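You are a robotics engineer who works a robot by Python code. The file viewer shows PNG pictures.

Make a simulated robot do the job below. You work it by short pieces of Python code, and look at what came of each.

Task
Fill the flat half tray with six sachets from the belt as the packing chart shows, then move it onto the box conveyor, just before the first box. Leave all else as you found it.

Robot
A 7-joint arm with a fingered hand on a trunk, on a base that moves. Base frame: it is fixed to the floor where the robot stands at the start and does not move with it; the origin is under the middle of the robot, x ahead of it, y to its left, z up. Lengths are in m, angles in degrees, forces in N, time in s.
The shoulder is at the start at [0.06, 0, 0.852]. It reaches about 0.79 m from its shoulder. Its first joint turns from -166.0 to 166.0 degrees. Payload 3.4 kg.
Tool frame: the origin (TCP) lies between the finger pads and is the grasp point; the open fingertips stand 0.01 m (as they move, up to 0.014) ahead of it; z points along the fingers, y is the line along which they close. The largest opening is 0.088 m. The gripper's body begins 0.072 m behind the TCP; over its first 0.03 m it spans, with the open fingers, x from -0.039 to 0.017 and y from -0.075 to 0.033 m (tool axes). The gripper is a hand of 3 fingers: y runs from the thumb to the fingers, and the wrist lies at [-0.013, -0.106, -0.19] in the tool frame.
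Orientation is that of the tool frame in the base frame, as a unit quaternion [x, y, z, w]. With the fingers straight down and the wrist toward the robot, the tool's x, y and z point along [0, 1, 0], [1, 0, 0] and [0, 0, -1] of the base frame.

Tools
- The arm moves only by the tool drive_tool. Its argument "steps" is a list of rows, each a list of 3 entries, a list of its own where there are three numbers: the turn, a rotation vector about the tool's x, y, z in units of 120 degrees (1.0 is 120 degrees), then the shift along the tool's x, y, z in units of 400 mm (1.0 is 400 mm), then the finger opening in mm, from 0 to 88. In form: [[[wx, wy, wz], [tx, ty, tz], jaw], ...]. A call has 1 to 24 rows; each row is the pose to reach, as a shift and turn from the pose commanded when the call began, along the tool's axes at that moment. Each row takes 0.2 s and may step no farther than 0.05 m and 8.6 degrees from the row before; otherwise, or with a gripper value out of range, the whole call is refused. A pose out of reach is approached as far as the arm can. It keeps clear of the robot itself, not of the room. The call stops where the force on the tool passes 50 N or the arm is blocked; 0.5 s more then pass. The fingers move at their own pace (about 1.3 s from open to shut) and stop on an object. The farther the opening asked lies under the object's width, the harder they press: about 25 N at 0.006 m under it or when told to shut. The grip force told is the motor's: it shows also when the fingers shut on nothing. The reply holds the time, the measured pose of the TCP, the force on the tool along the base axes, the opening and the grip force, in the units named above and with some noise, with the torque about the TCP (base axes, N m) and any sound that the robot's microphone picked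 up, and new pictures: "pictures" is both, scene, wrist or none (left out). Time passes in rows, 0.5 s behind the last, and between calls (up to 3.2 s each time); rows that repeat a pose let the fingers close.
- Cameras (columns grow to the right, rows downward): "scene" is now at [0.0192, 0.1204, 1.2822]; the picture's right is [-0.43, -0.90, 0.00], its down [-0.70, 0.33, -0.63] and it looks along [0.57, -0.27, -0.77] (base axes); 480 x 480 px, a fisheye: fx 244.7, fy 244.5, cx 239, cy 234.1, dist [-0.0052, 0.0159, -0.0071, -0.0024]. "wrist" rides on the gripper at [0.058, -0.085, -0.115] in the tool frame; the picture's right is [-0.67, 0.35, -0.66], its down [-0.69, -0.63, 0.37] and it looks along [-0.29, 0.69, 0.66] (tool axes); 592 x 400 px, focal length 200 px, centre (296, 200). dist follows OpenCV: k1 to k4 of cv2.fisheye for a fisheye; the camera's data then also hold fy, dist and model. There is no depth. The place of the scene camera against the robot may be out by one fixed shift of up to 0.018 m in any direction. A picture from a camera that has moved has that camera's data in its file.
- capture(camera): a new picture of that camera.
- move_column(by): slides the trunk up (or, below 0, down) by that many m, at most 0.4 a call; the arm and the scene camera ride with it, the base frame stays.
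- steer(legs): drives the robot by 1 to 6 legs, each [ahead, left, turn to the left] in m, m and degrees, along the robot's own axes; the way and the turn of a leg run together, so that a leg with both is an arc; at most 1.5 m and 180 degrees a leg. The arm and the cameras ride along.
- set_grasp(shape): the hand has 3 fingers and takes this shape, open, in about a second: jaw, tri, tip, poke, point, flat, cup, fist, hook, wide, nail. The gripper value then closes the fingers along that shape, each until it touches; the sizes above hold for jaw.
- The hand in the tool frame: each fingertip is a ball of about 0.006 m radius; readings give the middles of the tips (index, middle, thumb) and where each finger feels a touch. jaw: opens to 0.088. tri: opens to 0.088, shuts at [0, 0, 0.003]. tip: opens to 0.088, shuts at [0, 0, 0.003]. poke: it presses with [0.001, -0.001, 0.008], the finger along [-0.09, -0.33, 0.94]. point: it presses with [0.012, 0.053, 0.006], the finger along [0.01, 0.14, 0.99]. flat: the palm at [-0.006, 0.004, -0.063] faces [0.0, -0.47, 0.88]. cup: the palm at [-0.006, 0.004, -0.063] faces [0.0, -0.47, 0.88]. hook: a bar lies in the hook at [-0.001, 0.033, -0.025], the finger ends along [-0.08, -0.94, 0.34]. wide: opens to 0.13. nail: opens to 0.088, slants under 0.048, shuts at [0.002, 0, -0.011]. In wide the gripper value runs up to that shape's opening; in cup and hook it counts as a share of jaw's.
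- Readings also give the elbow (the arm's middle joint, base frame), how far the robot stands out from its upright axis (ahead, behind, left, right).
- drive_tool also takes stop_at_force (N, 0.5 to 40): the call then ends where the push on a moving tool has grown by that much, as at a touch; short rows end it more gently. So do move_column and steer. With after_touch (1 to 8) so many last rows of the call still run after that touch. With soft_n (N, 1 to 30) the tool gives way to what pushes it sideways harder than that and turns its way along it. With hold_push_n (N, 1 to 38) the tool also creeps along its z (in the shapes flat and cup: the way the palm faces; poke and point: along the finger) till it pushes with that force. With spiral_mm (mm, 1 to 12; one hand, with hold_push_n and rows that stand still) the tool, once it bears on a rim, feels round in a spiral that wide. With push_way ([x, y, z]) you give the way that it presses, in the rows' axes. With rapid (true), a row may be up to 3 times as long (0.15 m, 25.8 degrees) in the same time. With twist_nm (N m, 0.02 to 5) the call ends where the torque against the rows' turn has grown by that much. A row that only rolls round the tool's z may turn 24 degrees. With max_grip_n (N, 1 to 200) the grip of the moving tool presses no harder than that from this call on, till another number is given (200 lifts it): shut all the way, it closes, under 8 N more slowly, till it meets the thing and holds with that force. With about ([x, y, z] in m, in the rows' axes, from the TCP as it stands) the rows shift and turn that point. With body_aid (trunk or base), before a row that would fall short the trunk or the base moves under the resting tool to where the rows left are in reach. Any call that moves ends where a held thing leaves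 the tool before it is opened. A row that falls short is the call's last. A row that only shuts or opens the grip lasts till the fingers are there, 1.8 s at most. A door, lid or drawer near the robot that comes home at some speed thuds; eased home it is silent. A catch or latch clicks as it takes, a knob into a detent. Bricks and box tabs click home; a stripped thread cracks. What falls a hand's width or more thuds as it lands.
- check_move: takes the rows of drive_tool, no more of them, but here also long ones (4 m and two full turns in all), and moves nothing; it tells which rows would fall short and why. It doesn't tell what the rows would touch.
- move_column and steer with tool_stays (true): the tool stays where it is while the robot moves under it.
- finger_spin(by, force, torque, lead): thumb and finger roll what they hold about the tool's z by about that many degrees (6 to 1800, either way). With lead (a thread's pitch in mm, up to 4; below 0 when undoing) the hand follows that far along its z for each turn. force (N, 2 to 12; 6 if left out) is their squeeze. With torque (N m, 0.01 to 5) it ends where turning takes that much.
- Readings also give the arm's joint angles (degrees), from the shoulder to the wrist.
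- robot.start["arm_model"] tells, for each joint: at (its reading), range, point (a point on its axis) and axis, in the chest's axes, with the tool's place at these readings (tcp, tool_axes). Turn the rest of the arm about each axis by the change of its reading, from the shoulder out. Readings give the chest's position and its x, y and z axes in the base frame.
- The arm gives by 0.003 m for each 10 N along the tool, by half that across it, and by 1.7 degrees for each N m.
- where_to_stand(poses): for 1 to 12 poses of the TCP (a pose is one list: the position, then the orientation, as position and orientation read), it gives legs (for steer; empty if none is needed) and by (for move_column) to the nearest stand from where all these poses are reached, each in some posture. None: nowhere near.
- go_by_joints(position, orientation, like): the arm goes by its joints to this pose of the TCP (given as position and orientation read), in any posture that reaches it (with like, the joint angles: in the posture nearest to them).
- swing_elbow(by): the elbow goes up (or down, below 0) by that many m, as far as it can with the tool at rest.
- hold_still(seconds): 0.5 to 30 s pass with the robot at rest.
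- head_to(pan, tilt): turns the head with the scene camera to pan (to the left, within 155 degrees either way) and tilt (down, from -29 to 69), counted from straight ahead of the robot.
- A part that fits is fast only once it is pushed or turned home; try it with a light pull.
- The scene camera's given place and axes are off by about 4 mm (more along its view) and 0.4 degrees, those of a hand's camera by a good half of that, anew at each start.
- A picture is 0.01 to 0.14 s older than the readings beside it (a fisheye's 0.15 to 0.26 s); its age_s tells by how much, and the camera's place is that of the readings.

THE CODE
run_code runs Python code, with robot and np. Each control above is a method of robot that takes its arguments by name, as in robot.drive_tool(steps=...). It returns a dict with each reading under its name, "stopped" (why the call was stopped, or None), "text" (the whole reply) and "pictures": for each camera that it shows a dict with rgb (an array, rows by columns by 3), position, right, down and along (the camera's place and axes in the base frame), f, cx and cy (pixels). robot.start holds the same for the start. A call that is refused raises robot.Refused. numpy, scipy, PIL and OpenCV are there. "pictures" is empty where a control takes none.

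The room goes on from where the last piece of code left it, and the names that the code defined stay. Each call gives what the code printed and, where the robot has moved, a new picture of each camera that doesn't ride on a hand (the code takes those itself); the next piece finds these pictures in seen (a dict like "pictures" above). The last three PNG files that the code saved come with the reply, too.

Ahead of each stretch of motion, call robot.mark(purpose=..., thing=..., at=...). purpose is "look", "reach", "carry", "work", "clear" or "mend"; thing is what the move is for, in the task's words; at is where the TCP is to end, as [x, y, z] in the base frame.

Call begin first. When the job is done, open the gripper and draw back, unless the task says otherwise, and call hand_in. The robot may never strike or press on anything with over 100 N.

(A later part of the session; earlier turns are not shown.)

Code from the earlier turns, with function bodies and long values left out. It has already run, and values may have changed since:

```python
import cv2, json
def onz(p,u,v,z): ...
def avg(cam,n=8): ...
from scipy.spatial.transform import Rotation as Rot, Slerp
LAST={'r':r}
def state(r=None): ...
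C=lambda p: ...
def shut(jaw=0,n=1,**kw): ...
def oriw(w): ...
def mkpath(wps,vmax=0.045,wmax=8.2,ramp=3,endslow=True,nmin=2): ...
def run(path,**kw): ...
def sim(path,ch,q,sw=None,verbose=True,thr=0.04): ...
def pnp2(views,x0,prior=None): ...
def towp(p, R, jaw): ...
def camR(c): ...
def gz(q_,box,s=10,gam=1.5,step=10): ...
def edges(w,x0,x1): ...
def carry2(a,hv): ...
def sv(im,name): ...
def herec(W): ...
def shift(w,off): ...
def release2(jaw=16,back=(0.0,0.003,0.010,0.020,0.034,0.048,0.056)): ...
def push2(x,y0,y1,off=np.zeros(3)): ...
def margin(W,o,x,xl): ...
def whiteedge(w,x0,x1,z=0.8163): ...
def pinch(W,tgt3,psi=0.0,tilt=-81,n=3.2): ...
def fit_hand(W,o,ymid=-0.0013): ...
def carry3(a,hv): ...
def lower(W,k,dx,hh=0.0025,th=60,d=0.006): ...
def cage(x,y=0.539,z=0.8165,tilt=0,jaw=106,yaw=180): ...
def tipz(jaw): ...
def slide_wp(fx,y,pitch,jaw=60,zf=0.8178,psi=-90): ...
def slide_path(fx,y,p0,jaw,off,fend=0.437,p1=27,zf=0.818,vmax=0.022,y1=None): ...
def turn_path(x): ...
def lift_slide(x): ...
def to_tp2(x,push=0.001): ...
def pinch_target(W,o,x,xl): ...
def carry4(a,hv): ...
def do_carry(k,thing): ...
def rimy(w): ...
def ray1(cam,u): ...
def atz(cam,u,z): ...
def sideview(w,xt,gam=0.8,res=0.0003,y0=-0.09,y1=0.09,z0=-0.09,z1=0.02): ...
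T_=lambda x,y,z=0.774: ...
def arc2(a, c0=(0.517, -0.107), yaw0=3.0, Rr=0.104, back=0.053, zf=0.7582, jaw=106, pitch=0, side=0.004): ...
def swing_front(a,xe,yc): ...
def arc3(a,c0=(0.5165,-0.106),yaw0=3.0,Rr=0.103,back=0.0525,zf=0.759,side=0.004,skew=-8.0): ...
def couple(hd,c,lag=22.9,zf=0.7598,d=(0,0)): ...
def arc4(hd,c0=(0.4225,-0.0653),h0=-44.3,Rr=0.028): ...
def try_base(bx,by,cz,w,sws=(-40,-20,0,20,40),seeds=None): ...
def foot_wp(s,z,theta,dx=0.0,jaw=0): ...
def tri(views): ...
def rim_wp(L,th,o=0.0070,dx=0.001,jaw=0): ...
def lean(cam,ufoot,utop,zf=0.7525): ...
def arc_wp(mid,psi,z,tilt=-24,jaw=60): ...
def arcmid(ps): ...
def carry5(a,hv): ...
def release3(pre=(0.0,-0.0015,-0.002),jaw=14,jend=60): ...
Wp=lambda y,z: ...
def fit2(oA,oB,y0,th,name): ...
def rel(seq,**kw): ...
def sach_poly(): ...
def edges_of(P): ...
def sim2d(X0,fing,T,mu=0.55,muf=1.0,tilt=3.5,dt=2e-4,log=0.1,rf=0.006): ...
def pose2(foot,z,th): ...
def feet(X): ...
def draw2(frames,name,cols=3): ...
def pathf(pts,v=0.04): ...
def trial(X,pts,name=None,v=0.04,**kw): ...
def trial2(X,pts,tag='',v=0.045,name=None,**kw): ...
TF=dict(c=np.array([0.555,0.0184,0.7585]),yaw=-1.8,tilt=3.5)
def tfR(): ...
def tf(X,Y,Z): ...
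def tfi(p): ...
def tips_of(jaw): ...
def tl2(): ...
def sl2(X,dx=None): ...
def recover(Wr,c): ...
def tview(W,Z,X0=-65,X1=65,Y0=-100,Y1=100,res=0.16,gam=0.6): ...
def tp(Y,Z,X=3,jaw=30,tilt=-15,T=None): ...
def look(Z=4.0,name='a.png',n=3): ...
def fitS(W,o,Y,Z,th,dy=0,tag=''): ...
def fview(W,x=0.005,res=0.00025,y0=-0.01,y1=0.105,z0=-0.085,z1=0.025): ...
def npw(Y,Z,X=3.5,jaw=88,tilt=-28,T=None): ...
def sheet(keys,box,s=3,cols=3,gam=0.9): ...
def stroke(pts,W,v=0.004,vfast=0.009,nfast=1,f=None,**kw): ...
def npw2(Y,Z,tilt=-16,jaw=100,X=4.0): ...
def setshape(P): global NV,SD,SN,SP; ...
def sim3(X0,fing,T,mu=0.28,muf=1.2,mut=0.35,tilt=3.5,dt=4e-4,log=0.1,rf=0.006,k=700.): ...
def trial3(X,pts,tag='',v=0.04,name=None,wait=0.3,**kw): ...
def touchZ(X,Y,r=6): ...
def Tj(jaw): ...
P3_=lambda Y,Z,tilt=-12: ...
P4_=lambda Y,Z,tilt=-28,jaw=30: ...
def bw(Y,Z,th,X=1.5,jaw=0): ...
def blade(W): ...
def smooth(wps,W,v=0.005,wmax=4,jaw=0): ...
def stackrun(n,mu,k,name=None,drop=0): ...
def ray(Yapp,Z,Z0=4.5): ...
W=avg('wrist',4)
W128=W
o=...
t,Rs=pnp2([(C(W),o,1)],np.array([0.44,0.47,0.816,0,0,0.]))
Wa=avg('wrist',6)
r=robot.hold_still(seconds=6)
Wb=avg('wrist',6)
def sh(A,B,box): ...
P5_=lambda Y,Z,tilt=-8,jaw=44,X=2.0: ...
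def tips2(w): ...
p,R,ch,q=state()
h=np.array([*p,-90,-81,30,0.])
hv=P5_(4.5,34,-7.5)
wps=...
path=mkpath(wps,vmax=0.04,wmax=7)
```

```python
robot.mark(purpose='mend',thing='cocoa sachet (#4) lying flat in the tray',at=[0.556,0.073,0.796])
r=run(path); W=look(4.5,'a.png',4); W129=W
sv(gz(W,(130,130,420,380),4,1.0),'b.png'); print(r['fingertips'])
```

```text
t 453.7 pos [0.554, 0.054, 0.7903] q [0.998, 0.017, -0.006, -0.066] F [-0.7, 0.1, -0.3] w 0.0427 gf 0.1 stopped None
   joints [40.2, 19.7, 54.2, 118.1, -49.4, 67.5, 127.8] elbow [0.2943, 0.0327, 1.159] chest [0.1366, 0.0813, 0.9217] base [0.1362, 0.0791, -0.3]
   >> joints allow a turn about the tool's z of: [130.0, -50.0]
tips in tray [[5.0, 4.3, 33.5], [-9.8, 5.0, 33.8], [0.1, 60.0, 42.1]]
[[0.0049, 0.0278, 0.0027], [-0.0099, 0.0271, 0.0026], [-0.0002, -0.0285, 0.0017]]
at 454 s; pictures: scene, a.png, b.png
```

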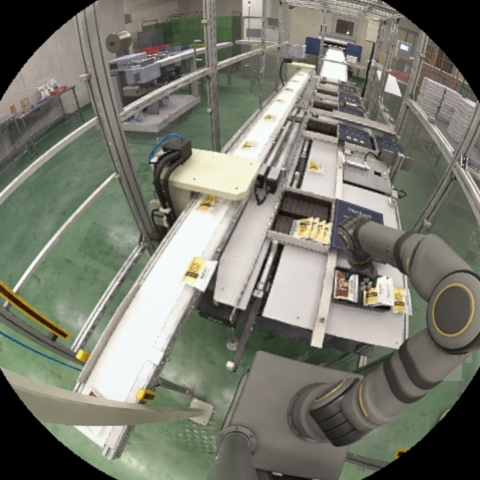

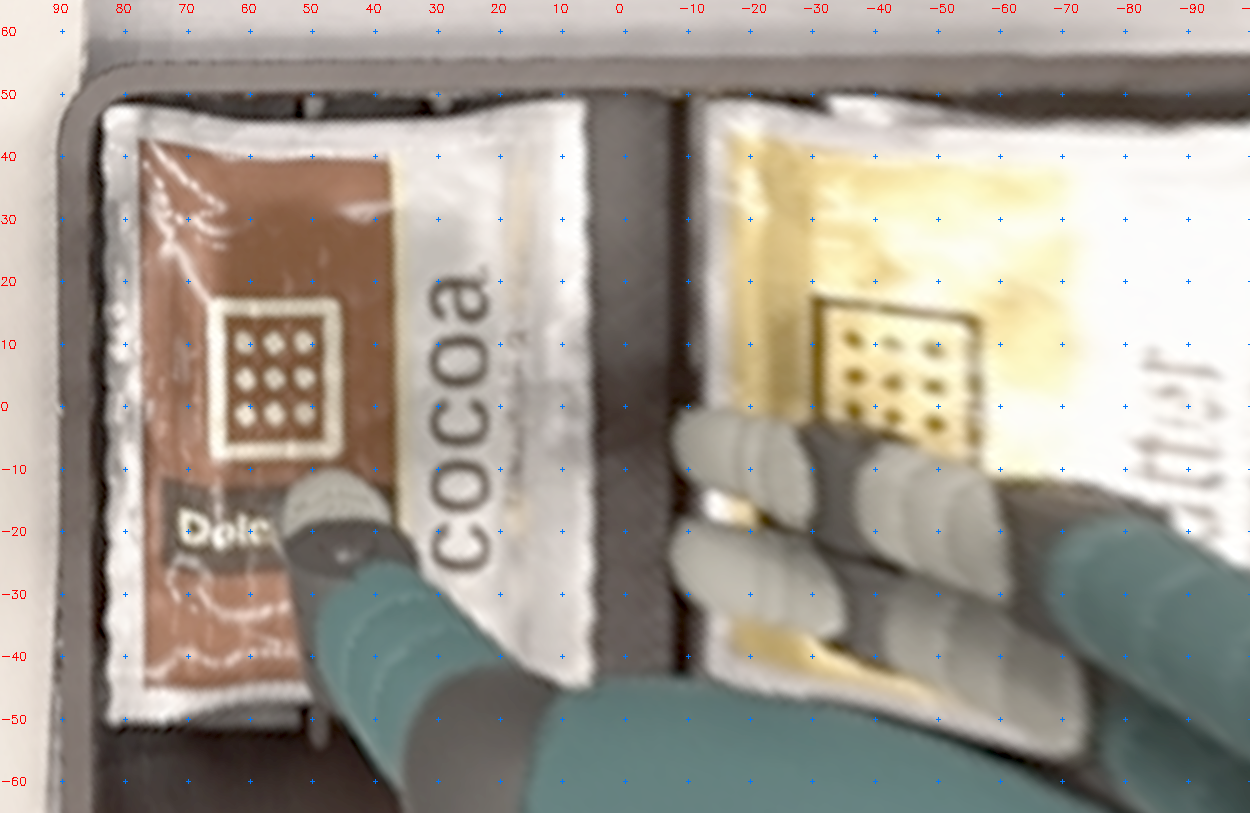

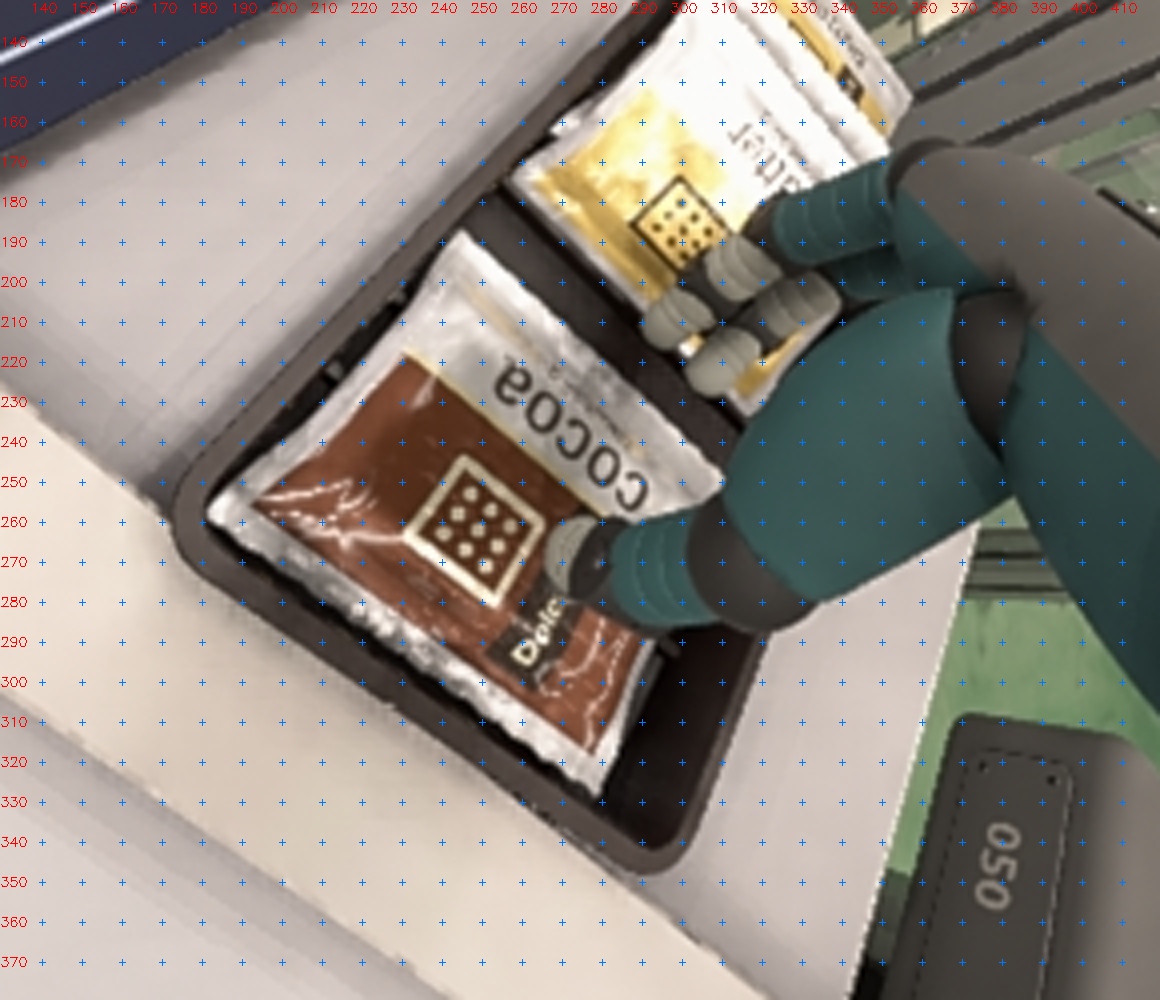

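```python
sv(gz(W,(170,175,330,345),7,1.2),'a.png'); print(tfi(np.array(W['position'])))
```

```text
[ 60.7553 100.3439 164.    ]
at 454 s; pictures: a.png
```

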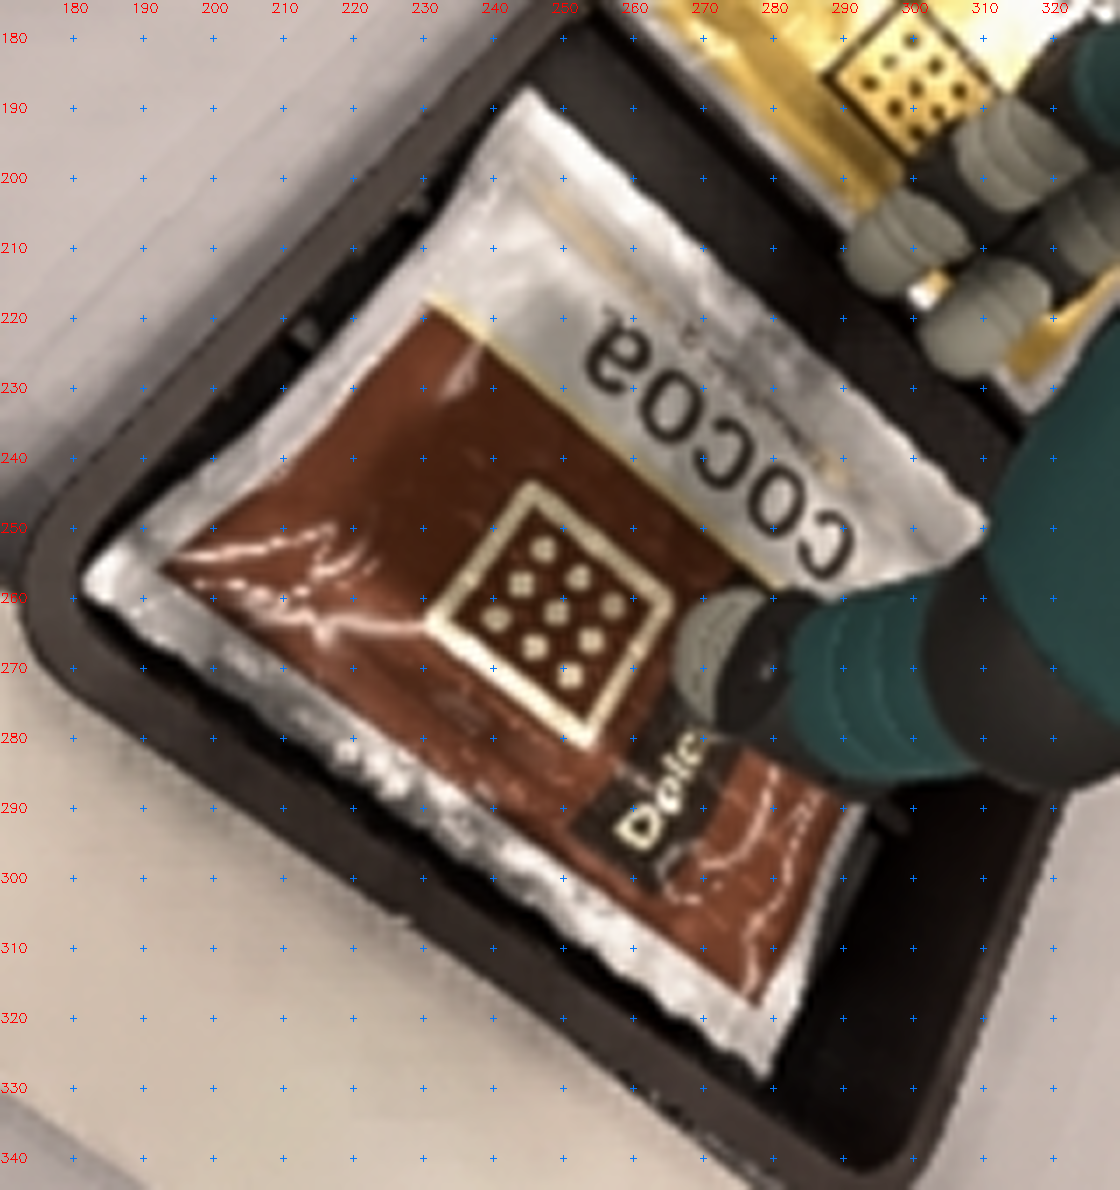

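```python
o={'c2':(180.8,258.6),'c1':(279.0,329.0),'c3':(245.0,186.8),'l2':(245.6,243.0),'l3':(265.8,259.4),'l4':(253.6,281.4),'l1':(230.0,264.4),'y3':(192.2,255.6),'y1':(277.6,318.8),'y4':(231.0,217.0)}
t,Rs=fitS(W,o,48,11,0,tag='C')
# rib tops and rim as height references
for nm,uv in (('rib6 far',(213.3,222.0)),('rib5 far',(229.3,204.0)),('rib6 near',(297.5,291.5))):
    print(nm,[tfi(onz(C(W),uv[0],uv[1],0.752+z*1e-3)).round(1).tolist() for z in (4.5,7)]) if True else None
```

```text
res [-0.5 -0.1 -0.1 -1.1 -0.3  0.5 -0.   1.  -0.1  1.  -0.9 -0.1  1.1 -0.1 -0.7 -0.3  0.9  0.1  1.8 -0.6]
C centre [ 2.3 47.6 13.3] rot [-0.4 -0.7  0.3] corners {'c1': [-44.7, 83.2, 12.5], 'c2': [48.5, 84.7, 13.6], 'c3': [49.5, 12.9, 14.1], 'c4': [-44.4, 11.5, 13.0]}
Traceback (most recent call last):
  File "code288", line 5, in <module>
    print(nm,[tfi(onz(C(W),uv[0],uv[1],0.752+z*1e-3)).round(1).tolist() for z in (4.5,7)]) if True else None
                  ~~~^^^^^^^^^^^^^^^^^^^^^^^^^^^^^^^
  File "code5", line 28, in onz
    d=ray(p,u,v); t=(z-p['position'][2])/d[...,2]
  File "code272", line 2, in ray
    def ray(Yapp,Z,Z0=4.5): return Yapp+(cam[1]-Yapp)*(Z-Z0)/(cam[2]-Z0)
                                         ~~~~~~^~~~~
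TypeError: unsupported operand type(s) for -: 'float' and 'dict'
at 454 s; pictures: none, as the robot has not moved
```

```python
import linecache
src=''.join(linecache.getlines('code5'))
exec(src[:src.index('def proj')])
for nm,uv in (('rib6 far',(213.3,222.0)),('rib5 far',(229.3,204.0)),('rib6 near',(297.5,291.5))):
    print(nm,[tfi(onz(C(W),uv[0],uv[1],0.752+z*1e-3)).round(1).tolist() for z in (4.5,7)])
sv(tview(W,26,X0=-75,X1=75,Y0=-60,Y1=105,res=0.16,gam=0.6),'a.png')
```

```text
rib6 far [[48.1, 49.8, 4.5], [48.4, 50.6, 7.0]]
rib5 far [[48.6, 29.5, 4.5], [48.8, 30.6, 7.0]]
rib6 near [[-51.8, 49.0, 4.5], [-50.0, 49.8, 7.0]]
at 454 s; pictures: a.png
```

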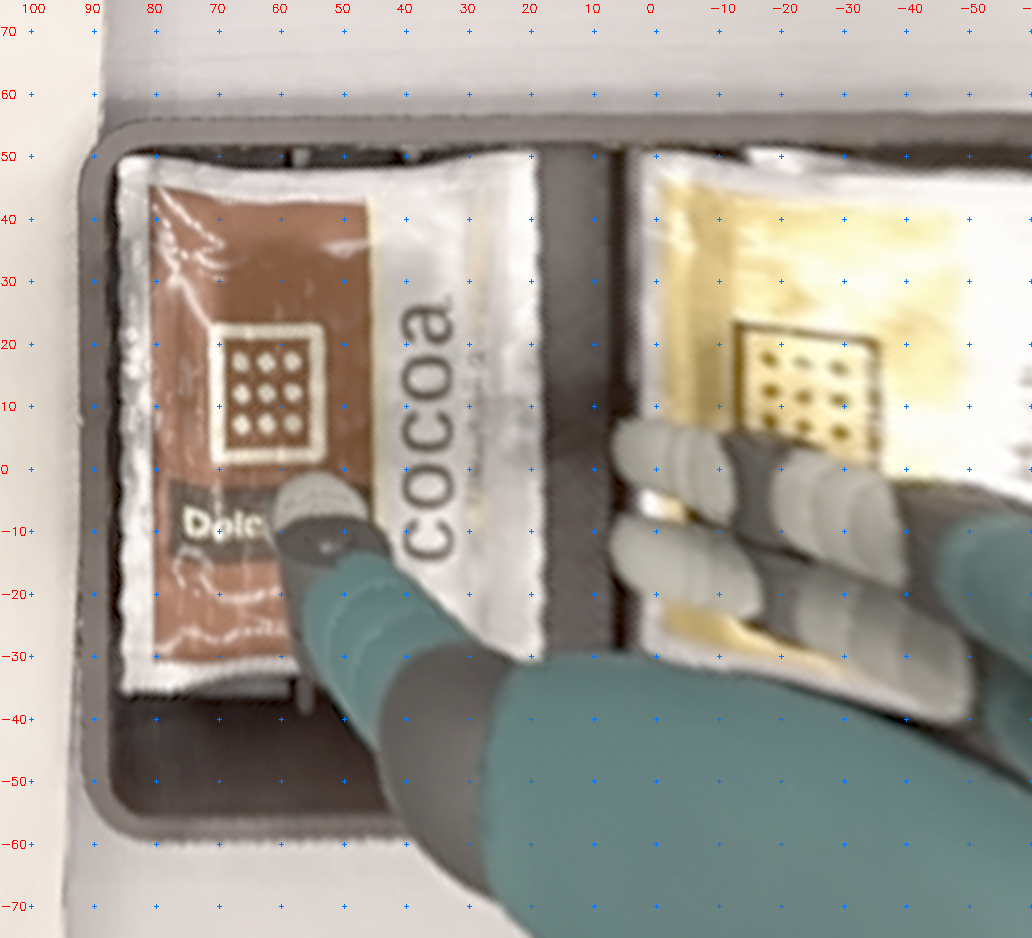

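```python
TF['c']=TF['c']+np.array([-0.0007,-0.0004,0.0018])
path=smooth([P5_(3.6,24,-7.2,X=2.5),P5_(4.0,13.3,-7.2,X=2.5)],W,v=0.005,jaw=44); print(len(path))
r=run(path); W=look(4.5,'a.png',3); W130=W
sv(gz(W,(160,170,330,345),6,1.2),'b.png'); print(r['fingertips'])
```

```text
5
t 455.2 pos [0.5599, 0.0532, 0.7725] q [0.998, 0.018, -0.004, -0.062] F [-0.6, 0.2, 0.1] w 0.0427 gf 0.0 stopped None
   joints [37.5, 23.4, 51.7, 117.8, -53.1, 66.9, 131.1] elbow [0.3128, 0.0257, 1.1532] chest [0.1366, 0.0813, 0.9217] base [0.1362, 0.0791, -0.3]
   >> joints allow a turn about the tool's z of: [130.0, -60.0]
tips in tray [[10.8, 4.7, 13.4], [-4.0, 5.4, 13.6], [6.0, 60.5, 21.4]]
[[0.0049, 0.0278, 0.0027], [-0.0099, 0.0271, 0.0026], [-0.0002, -0.0285, 0.0017]]
at 456 s; pictures: scene, a.png, b.png
```

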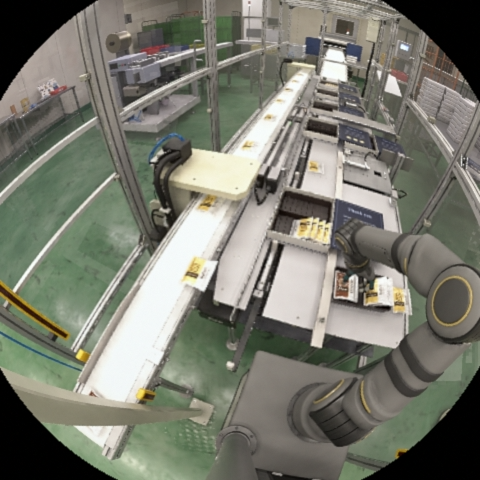

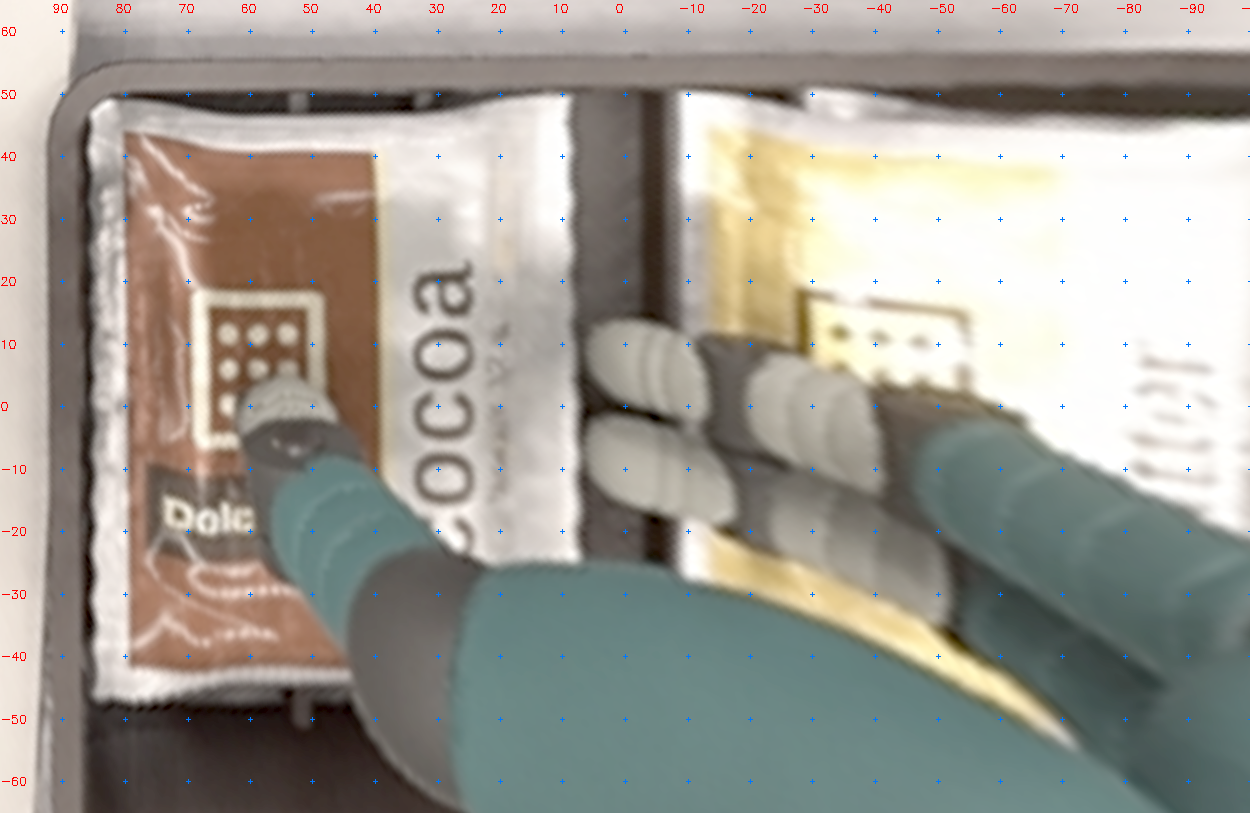

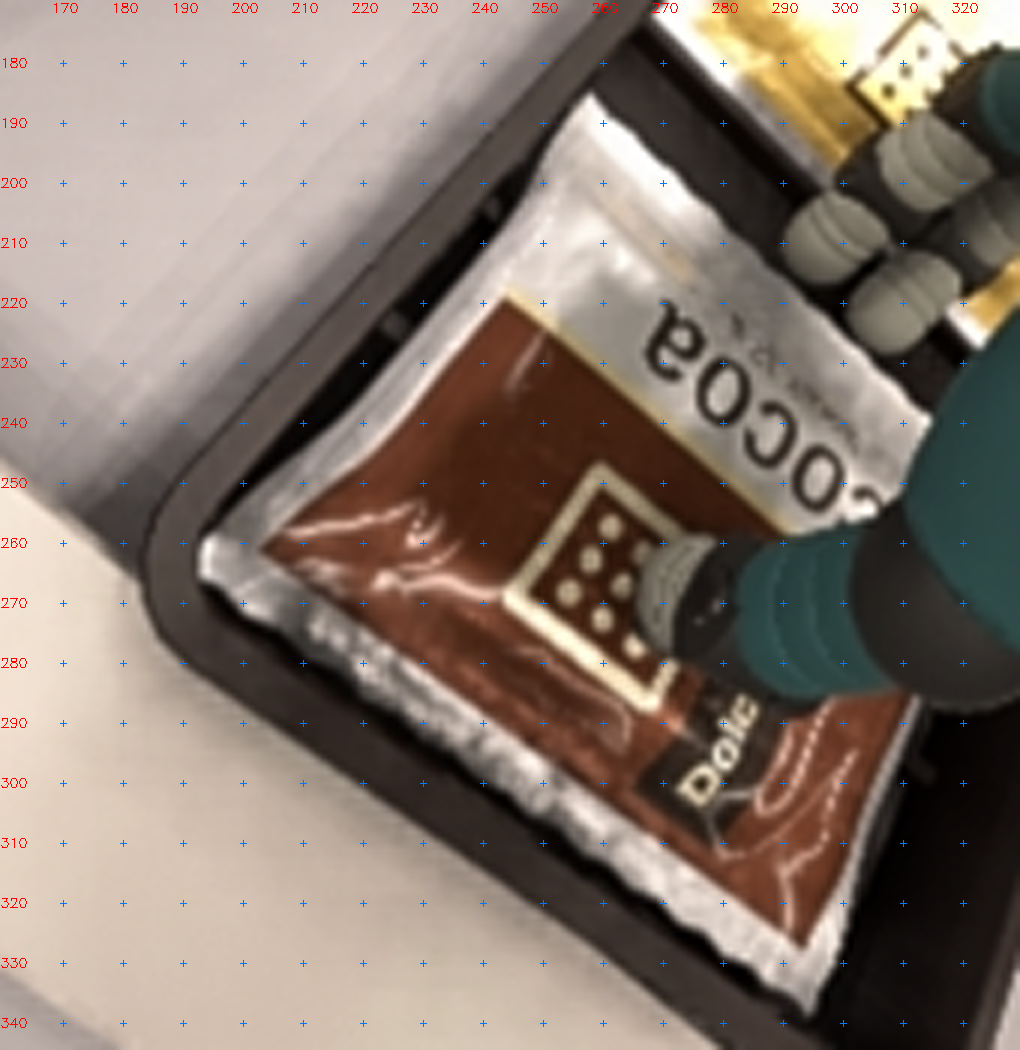

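```python
o={'c2':(192.0,263.6),'c1':(294.6,339.4),'c3':(257.8,184.8),'l2':(259.0,246.2),'l4':(268.6,288.6),'l1':(242.6,269.4),'y3':(202.6,261.0),'y1':(293.2,327.6),'y4':(243.8,218.2)}
t,Rs=fitS(W,o,48,11,0,tag='C')
for nm,uv in (('rib6 far',(225.3,223.6)),('rib5 far',(241.4,204.4)),('rib6 near',(313.0,297.5))):
    print(nm,[tfi(onz(C(W),uv[0],uv[1],TF['c'][2]+z*1e-3)).round(1).tolist() for z in (2.5,4.5,7)])
sv(tview(W,26,X0=-75,X1=75,Y0=-60,Y1=105,res=0.16,gam=0.6),'a.png')
```

```text
res [-1.7  0.2 -0.1 -1.6 -0.2  1.3  0.3  1.3 -1.6 -0.6  1.6  0.5 -0.5 -0.9  0.8  0.5  1.8 -0.6]
C centre [ 3.1 49.1  9.3] rot [-2.6 -0.3  0.1] corners {'c1': [-43.8, 84.8, 7.4], 'c2': [49.3, 86.0, 7.9], 'c3': [50.1, 14.3, 11.1], 'c4': [-43.8, 13.2, 10.6]}
rib6 far [[48.7, 51.5, 2.5], [48.9, 52.2, 4.5], [49.3, 53.2, 7.0]]
rib5 far [[49.0, 31.5, 2.5], [49.3, 32.5, 4.5], [49.6, 33.8, 7.0]]
rib6 near [[-49.9, 50.9, 2.5], [-48.3, 51.7, 4.5], [-46.2, 52.6, 7.0]]
at 456 s; pictures: a.png
```

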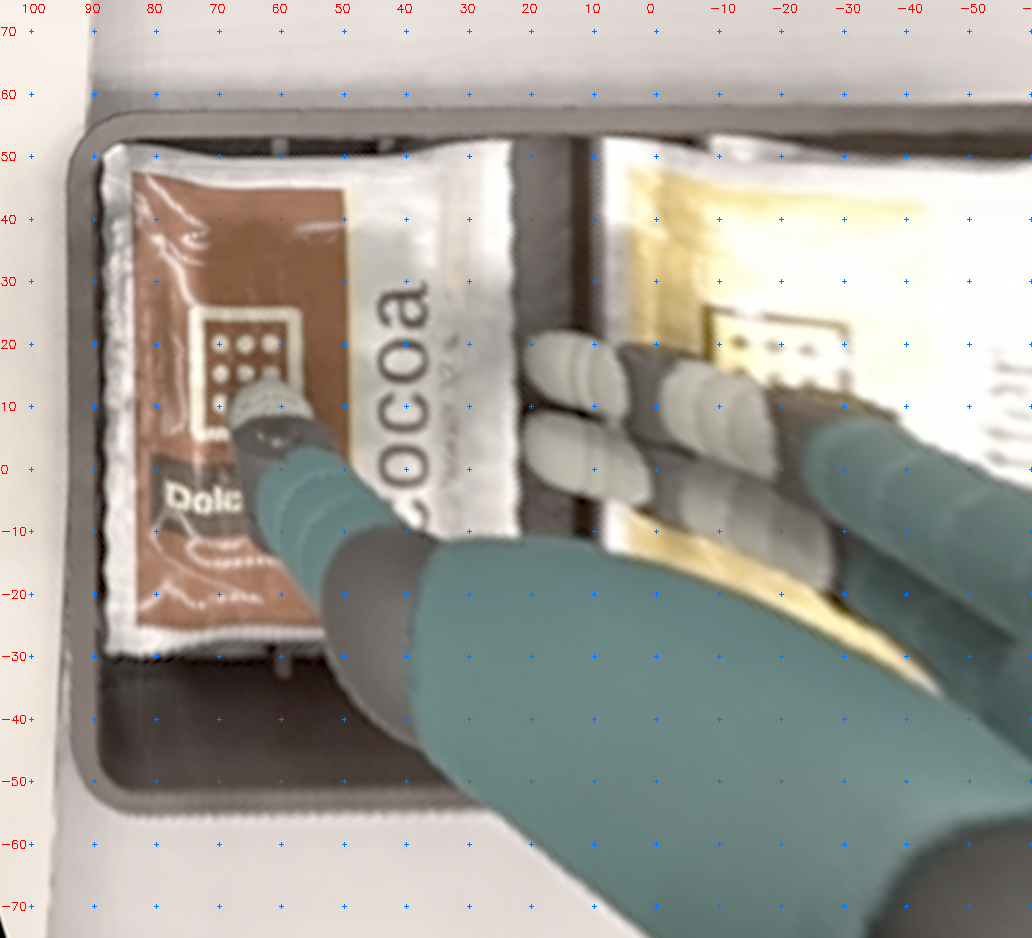

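```python
TF['c']=TF['c']+np.array([0.0005,0.0006,-0.0019])
path=smooth([P5_(4.3,13.2,-6.6,X=2.8)],W,v=0.002,jaw=44); print(len(path))
r=run(path); W=look(4.5,'a.png',3); W131=W
sv(gz(W,(170,170,340,355),6,1.2),'b.png'); print(r['fingertips'])
```

```text
2
t 459.9 pos [0.558, 0.055, 0.7719] q [0.998, 0.023, -0.007, -0.056] F [-0.3, -0.1, -0.6] w 0.0427 gf 0.1 stopped None
   joints [36.7, 23.7, 51.4, 117.9, -53.8, 67.3, 131.6] elbow [0.3107, 0.0254, 1.1533] chest [0.1366, 0.0813, 0.9217] base [0.1362, 0.0791, -0.3]
   >> joints allow a turn about the tool's z of: [130.0, -60.0]
tips in tray [[11.3, 4.5, 15.1], [-3.5, 5.2, 15.4], [6.1, 60.3, 22.5]]
[[0.0049, 0.0278, 0.0027], [-0.0099, 0.0271, 0.0026], [-0.0002, -0.0285, 0.0017]]
at 460 s; pictures: scene, a.png, b.png
```

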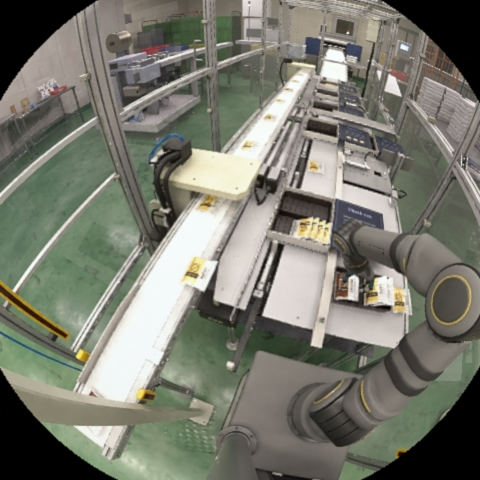

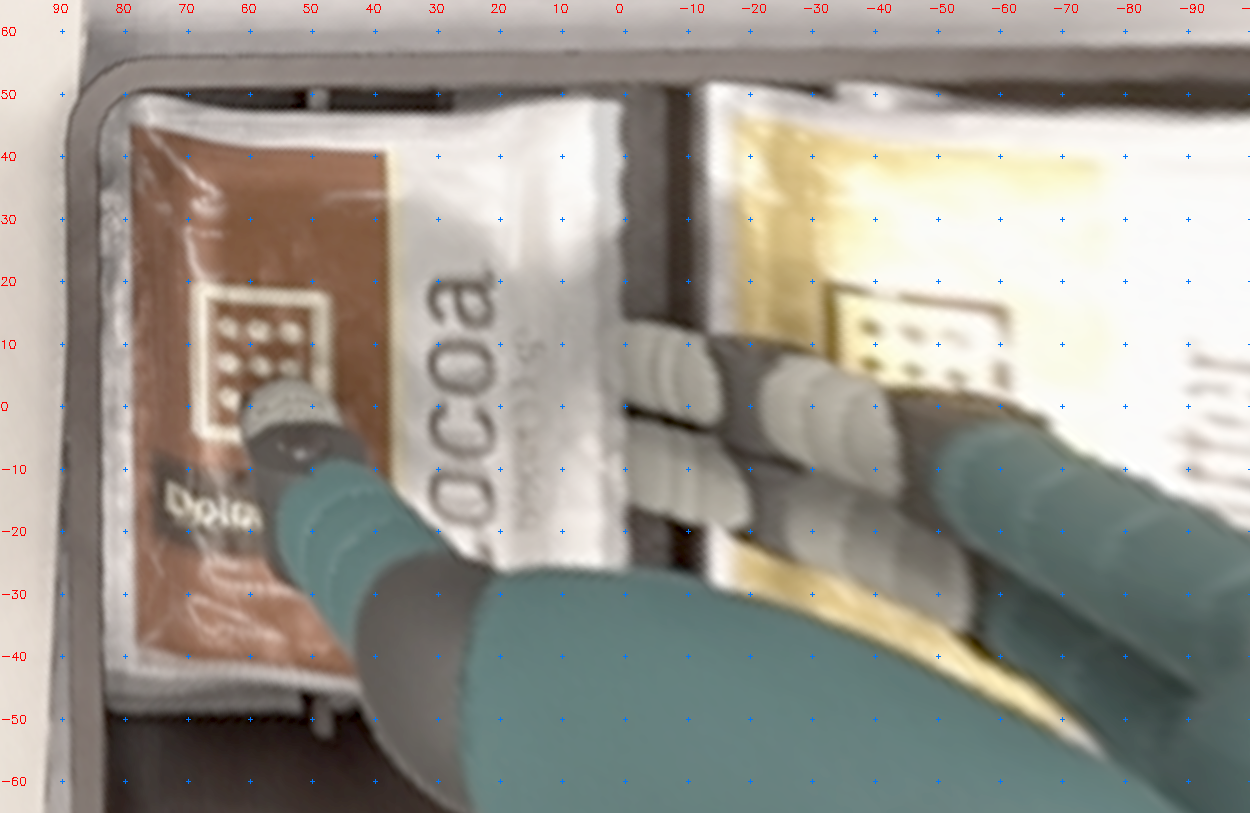

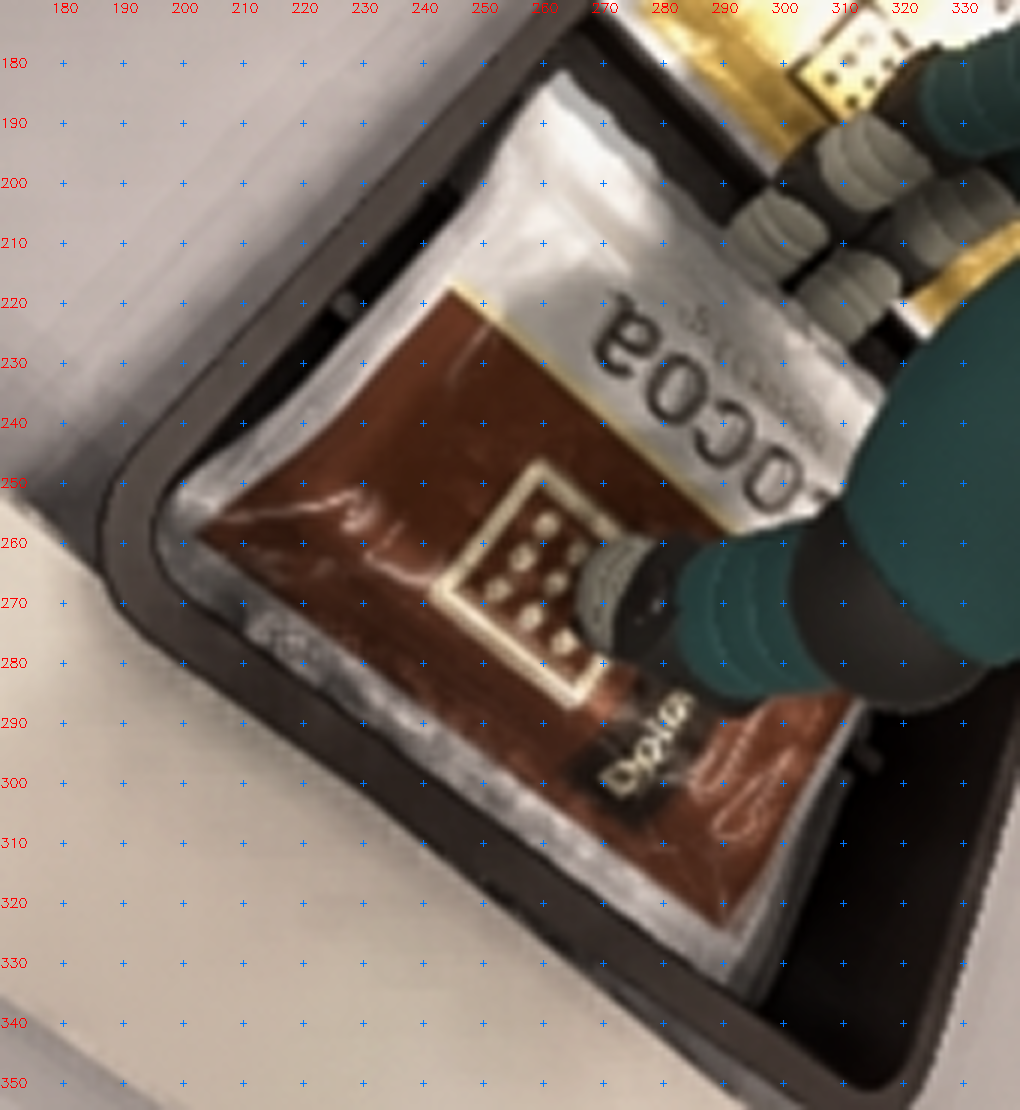

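```python
o={'c3':(263.0,181.0),'l2':(259.0,246.2),'l4':(265.2,288.2),'l1':(240.8,268.0),'y3':(202.0,259.0),'y1':(290.6,324.8),'y4':(244.8,216.6)}
t,Rs=fitS(W,o,48,12,12,tag='C')
for nm,uv in (('rib6 far',(227.0,220.4)),('rib6 near',(314.0,295.8))):
    print(nm,[tfi(onz(C(W),uv[0],uv[1],TF['c'][2]+z*1e-3)).round(1).tolist() for z in (2.5,4.5,7)])
def rimfit(W):
    # outer rim edges along the rectified view at Z=26: far and near edge, end edge
    im=tview(W,26,X0=-75,X1=75,Y0=-20,Y1=105,res=0.16,gam=0.6); return im
sv(rimfit(W),'a.png')
```

```text
res [-0.4  0.3 -0.1  1.2 -0.7 -0.9  0.7  1.3 -1.3 -1.2  0.6 -0.2  1.5 -0.2]
C centre [ 4.1 48.6 13.7] rot [-17.2   0.7   0.5] corners {'c1': [-43.1, 82.4, 3.7], 'c2': [50.0, 84.2, 2.3], 'c3': [51.5, 15.7, 23.5], 'c4': [-42.4, 14.0, 24.9]}
rib6 far [[49.2, 48.4, 2.5], [49.5, 49.2, 4.5], [49.8, 50.3, 7.0]]
rib6 near [[-51.3, 47.8, 2.5], [-49.7, 48.6, 4.5], [-47.6, 49.7, 7.0]]
at 460 s; pictures: a.png
```

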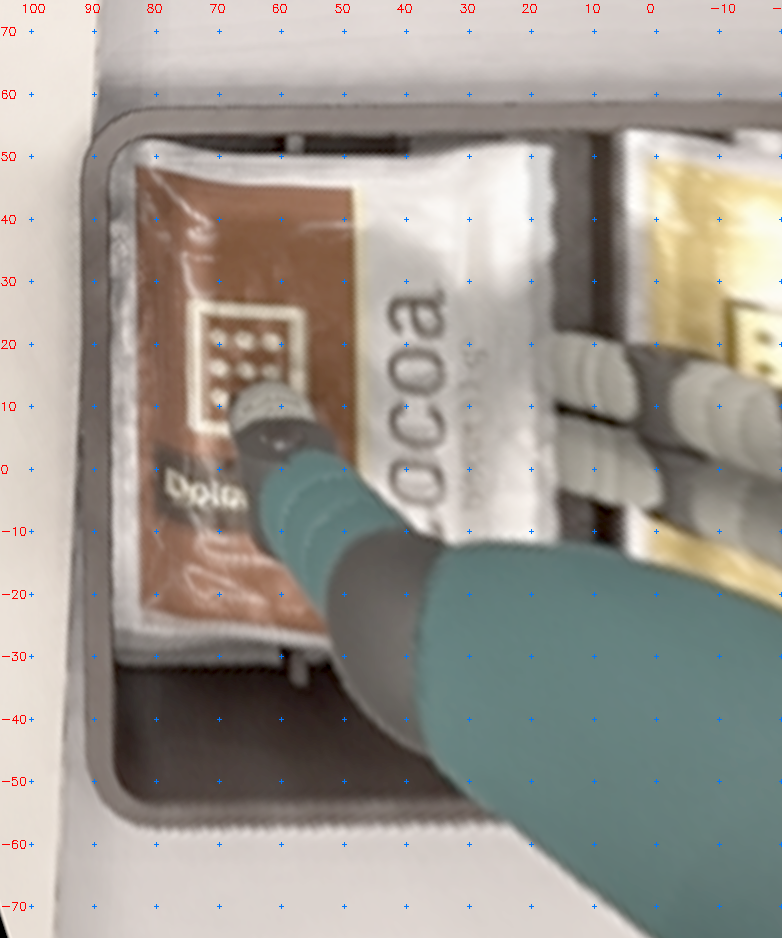

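```python
pts=[(10,13.6,-5.5),(13,13.6,-5),(15,15.5,-11),(18,19,-18),(23,24,-24),(28,27.8,-28)]
path=smooth([P5_(Y-1.3,Z+0.7,t_,X=3.2) for Y,Z,t_ in pts],W,v=0.004,wmax=4,jaw=44); print(len(path))
r=run(path); W=look(4.5,'a.png',3); W132=W
sv(gz(W,(170,150,350,335),6,1.2),'b.png'); print(r['fingertips'])
```

```text
12
t 466.5 pos [0.5565, 0.0716, 0.7949] q [0.97, 0.018, -0.009, -0.241] F [-1.2, -0.3, 0.1] w 0.0428 gf 0.0 stopped None
   joints [55.9, 19.3, 61.4, 116.8, -30.9, 58.6, 109.2] elbow [0.2783, 0.0092, 1.1623] chest [0.1365, 0.0812, 0.922] base [0.1362, 0.0791, -0.3]
   >> joints allow a turn about the tool's z of: [120.0, -290.0]
tips in tray [[9.7, 26.0, 29.0], [-5.1, 26.6, 29.6], [4.8, 75.3, 56.4]]
[[0.0049, 0.0278, 0.0027], [-0.0099, 0.0271, 0.0026], [-0.0002, -0.0285, 0.0017]]
at 467 s; pictures: scene, a.png, b.png
```

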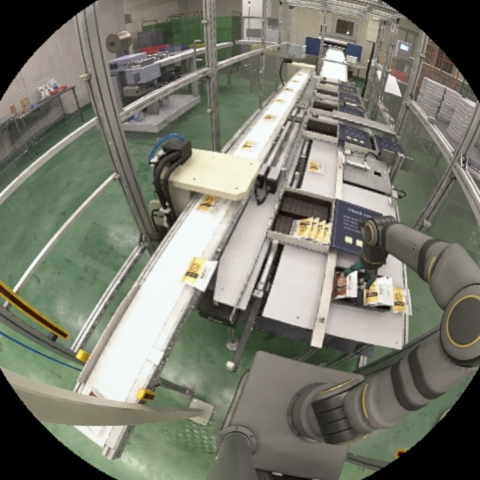

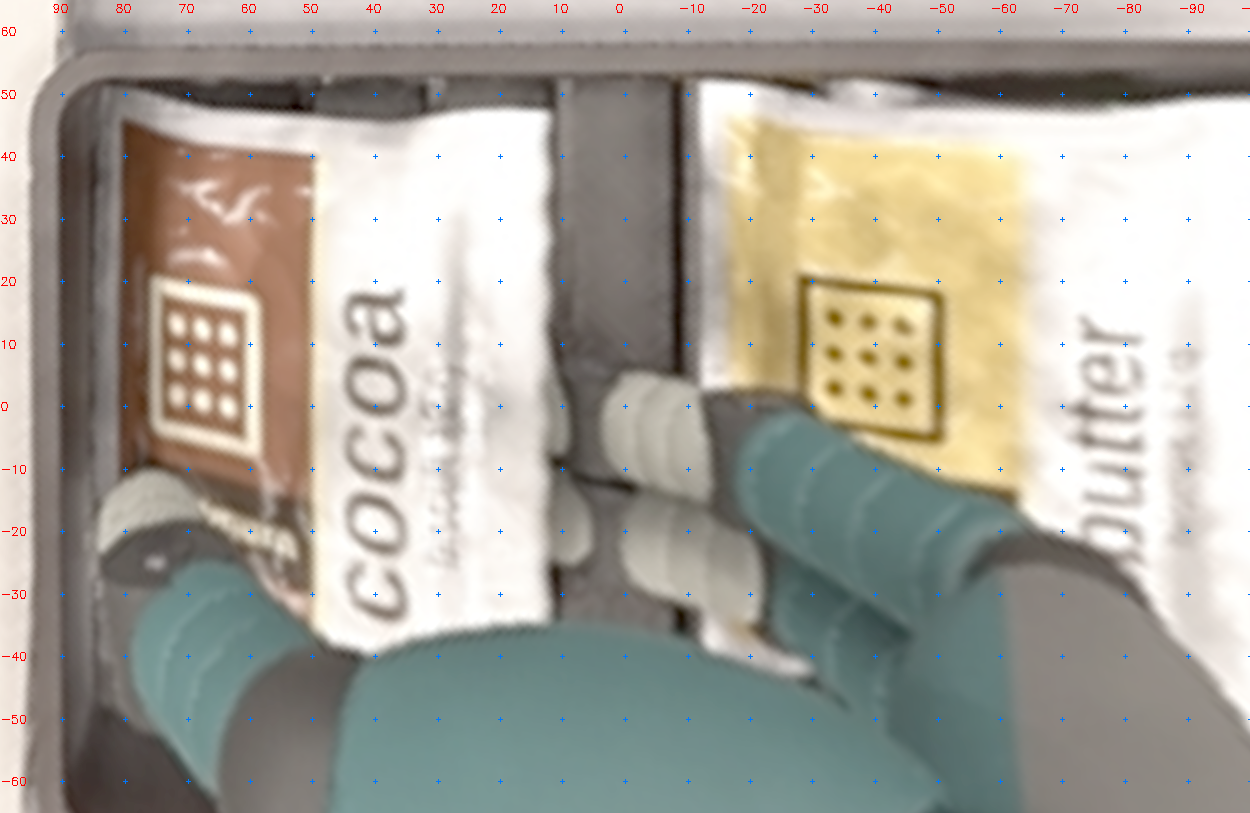

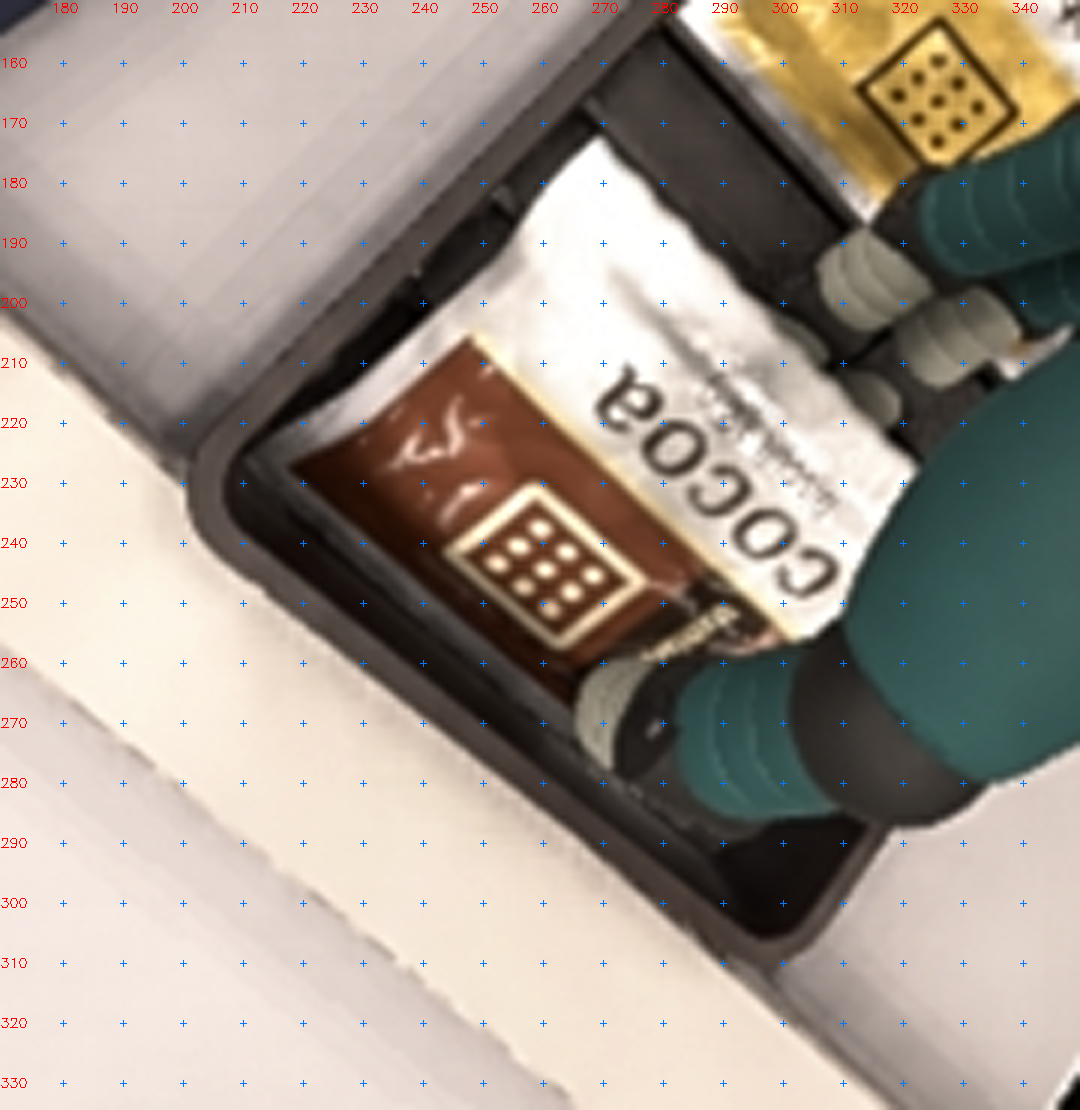

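```python
o={'c3':(269.2,171.8),'l2':(258.8,229.8),'l3':(277.4,246.4),'l4':(263.0,258.0),'l1':(243.2,241.4),'y3':(217.6,227.2),'y4':(247.8,205.0),'c2':(211.5,227.0),'c1':(289.5,295.0)}
t,Rs=fitS(W,o,55,22,35,tag='C')
```

```text
res [-2.1 -0.9 -0.2 -0.1  0.1  0.7 -0.3  1.3  1.4  1.2  0.7 -0.2  1.2 -1.9 -0.   0.4 -2.6 -0.8]
C centre [ 4.7 54.8 25.7] rot [-34.    7.   -1.9] corners {'c1': [-43.2, 86.1, 11.6], 'c2': [49.2, 83.9, -0.5], 'c3': [52.7, 24.2, 39.3], 'c4': [-40.3, 26.6, 51.4]}
at 467 s; pictures: none, as the robot has not moved
```

```python
p,R,ch,q=state(); h=np.array(towp(p,R,44),float)
r=run([h+[0,0.0016,-0.0010,0,0,0,0]])
r=shut(0,1,max_grip_n=3.2)
W=look(4.5,'a.png',3); W133=W
sv(gz(W,(200,165,355,305),7,1.2),'b.png')
```

```text
t 470.8 pos [0.5559, 0.0745, 0.7934] q [0.97, 0.018, -0.01, -0.241] F [0.1, 0.2, 0.3] w 0.0428 gf 0.0 stopped None
   joints [55.5, 19.6, 61.3, 116.8, -31.1, 58.5, 109.7] elbow [0.2813, 0.0116, 1.1604] chest [0.1366, 0.0812, 0.922] base [0.1362, 0.0791, -0.3]
   >> joints allow a turn about the tool's z of: [120.0, -290.0]
t 473.2 pos [0.556, 0.0744, 0.7934] q [0.97, 0.018, -0.01, -0.241] F [-0.9, -0.5, -0.5] w 0.001 gf 2.9 stopped None
   joints [55.5, 19.6, 61.2, 116.7, -31.1, 58.5, 109.7] elbow [0.2813, 0.0116, 1.1604] chest [0.1365, 0.0812, 0.922] base [0.1362, 0.0791, -0.3]
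   >> mean force: [0.06, 0.27, 0.15]
   >> touch: [[0.0054, -0.0007, 0.0046], [-0.0099, -0.0001, 0.0029], [0.0001, -0.0101, 0.003]]
   >> joints allow a turn about the tool's z of: [120.0, -290.0]
   tips [[0.0044, 0.0028, 0.0036], [-0.0098, 0.0059, 0.0042], [0.0006, -0.016, 0.0029]]
tips in tray [[8.1, 50.2, 38.1], [-6.1, 47.7, 36.3], [4.4, 66.4, 47.6]]
at 474 s; pictures: scene, a.png, b.png
```

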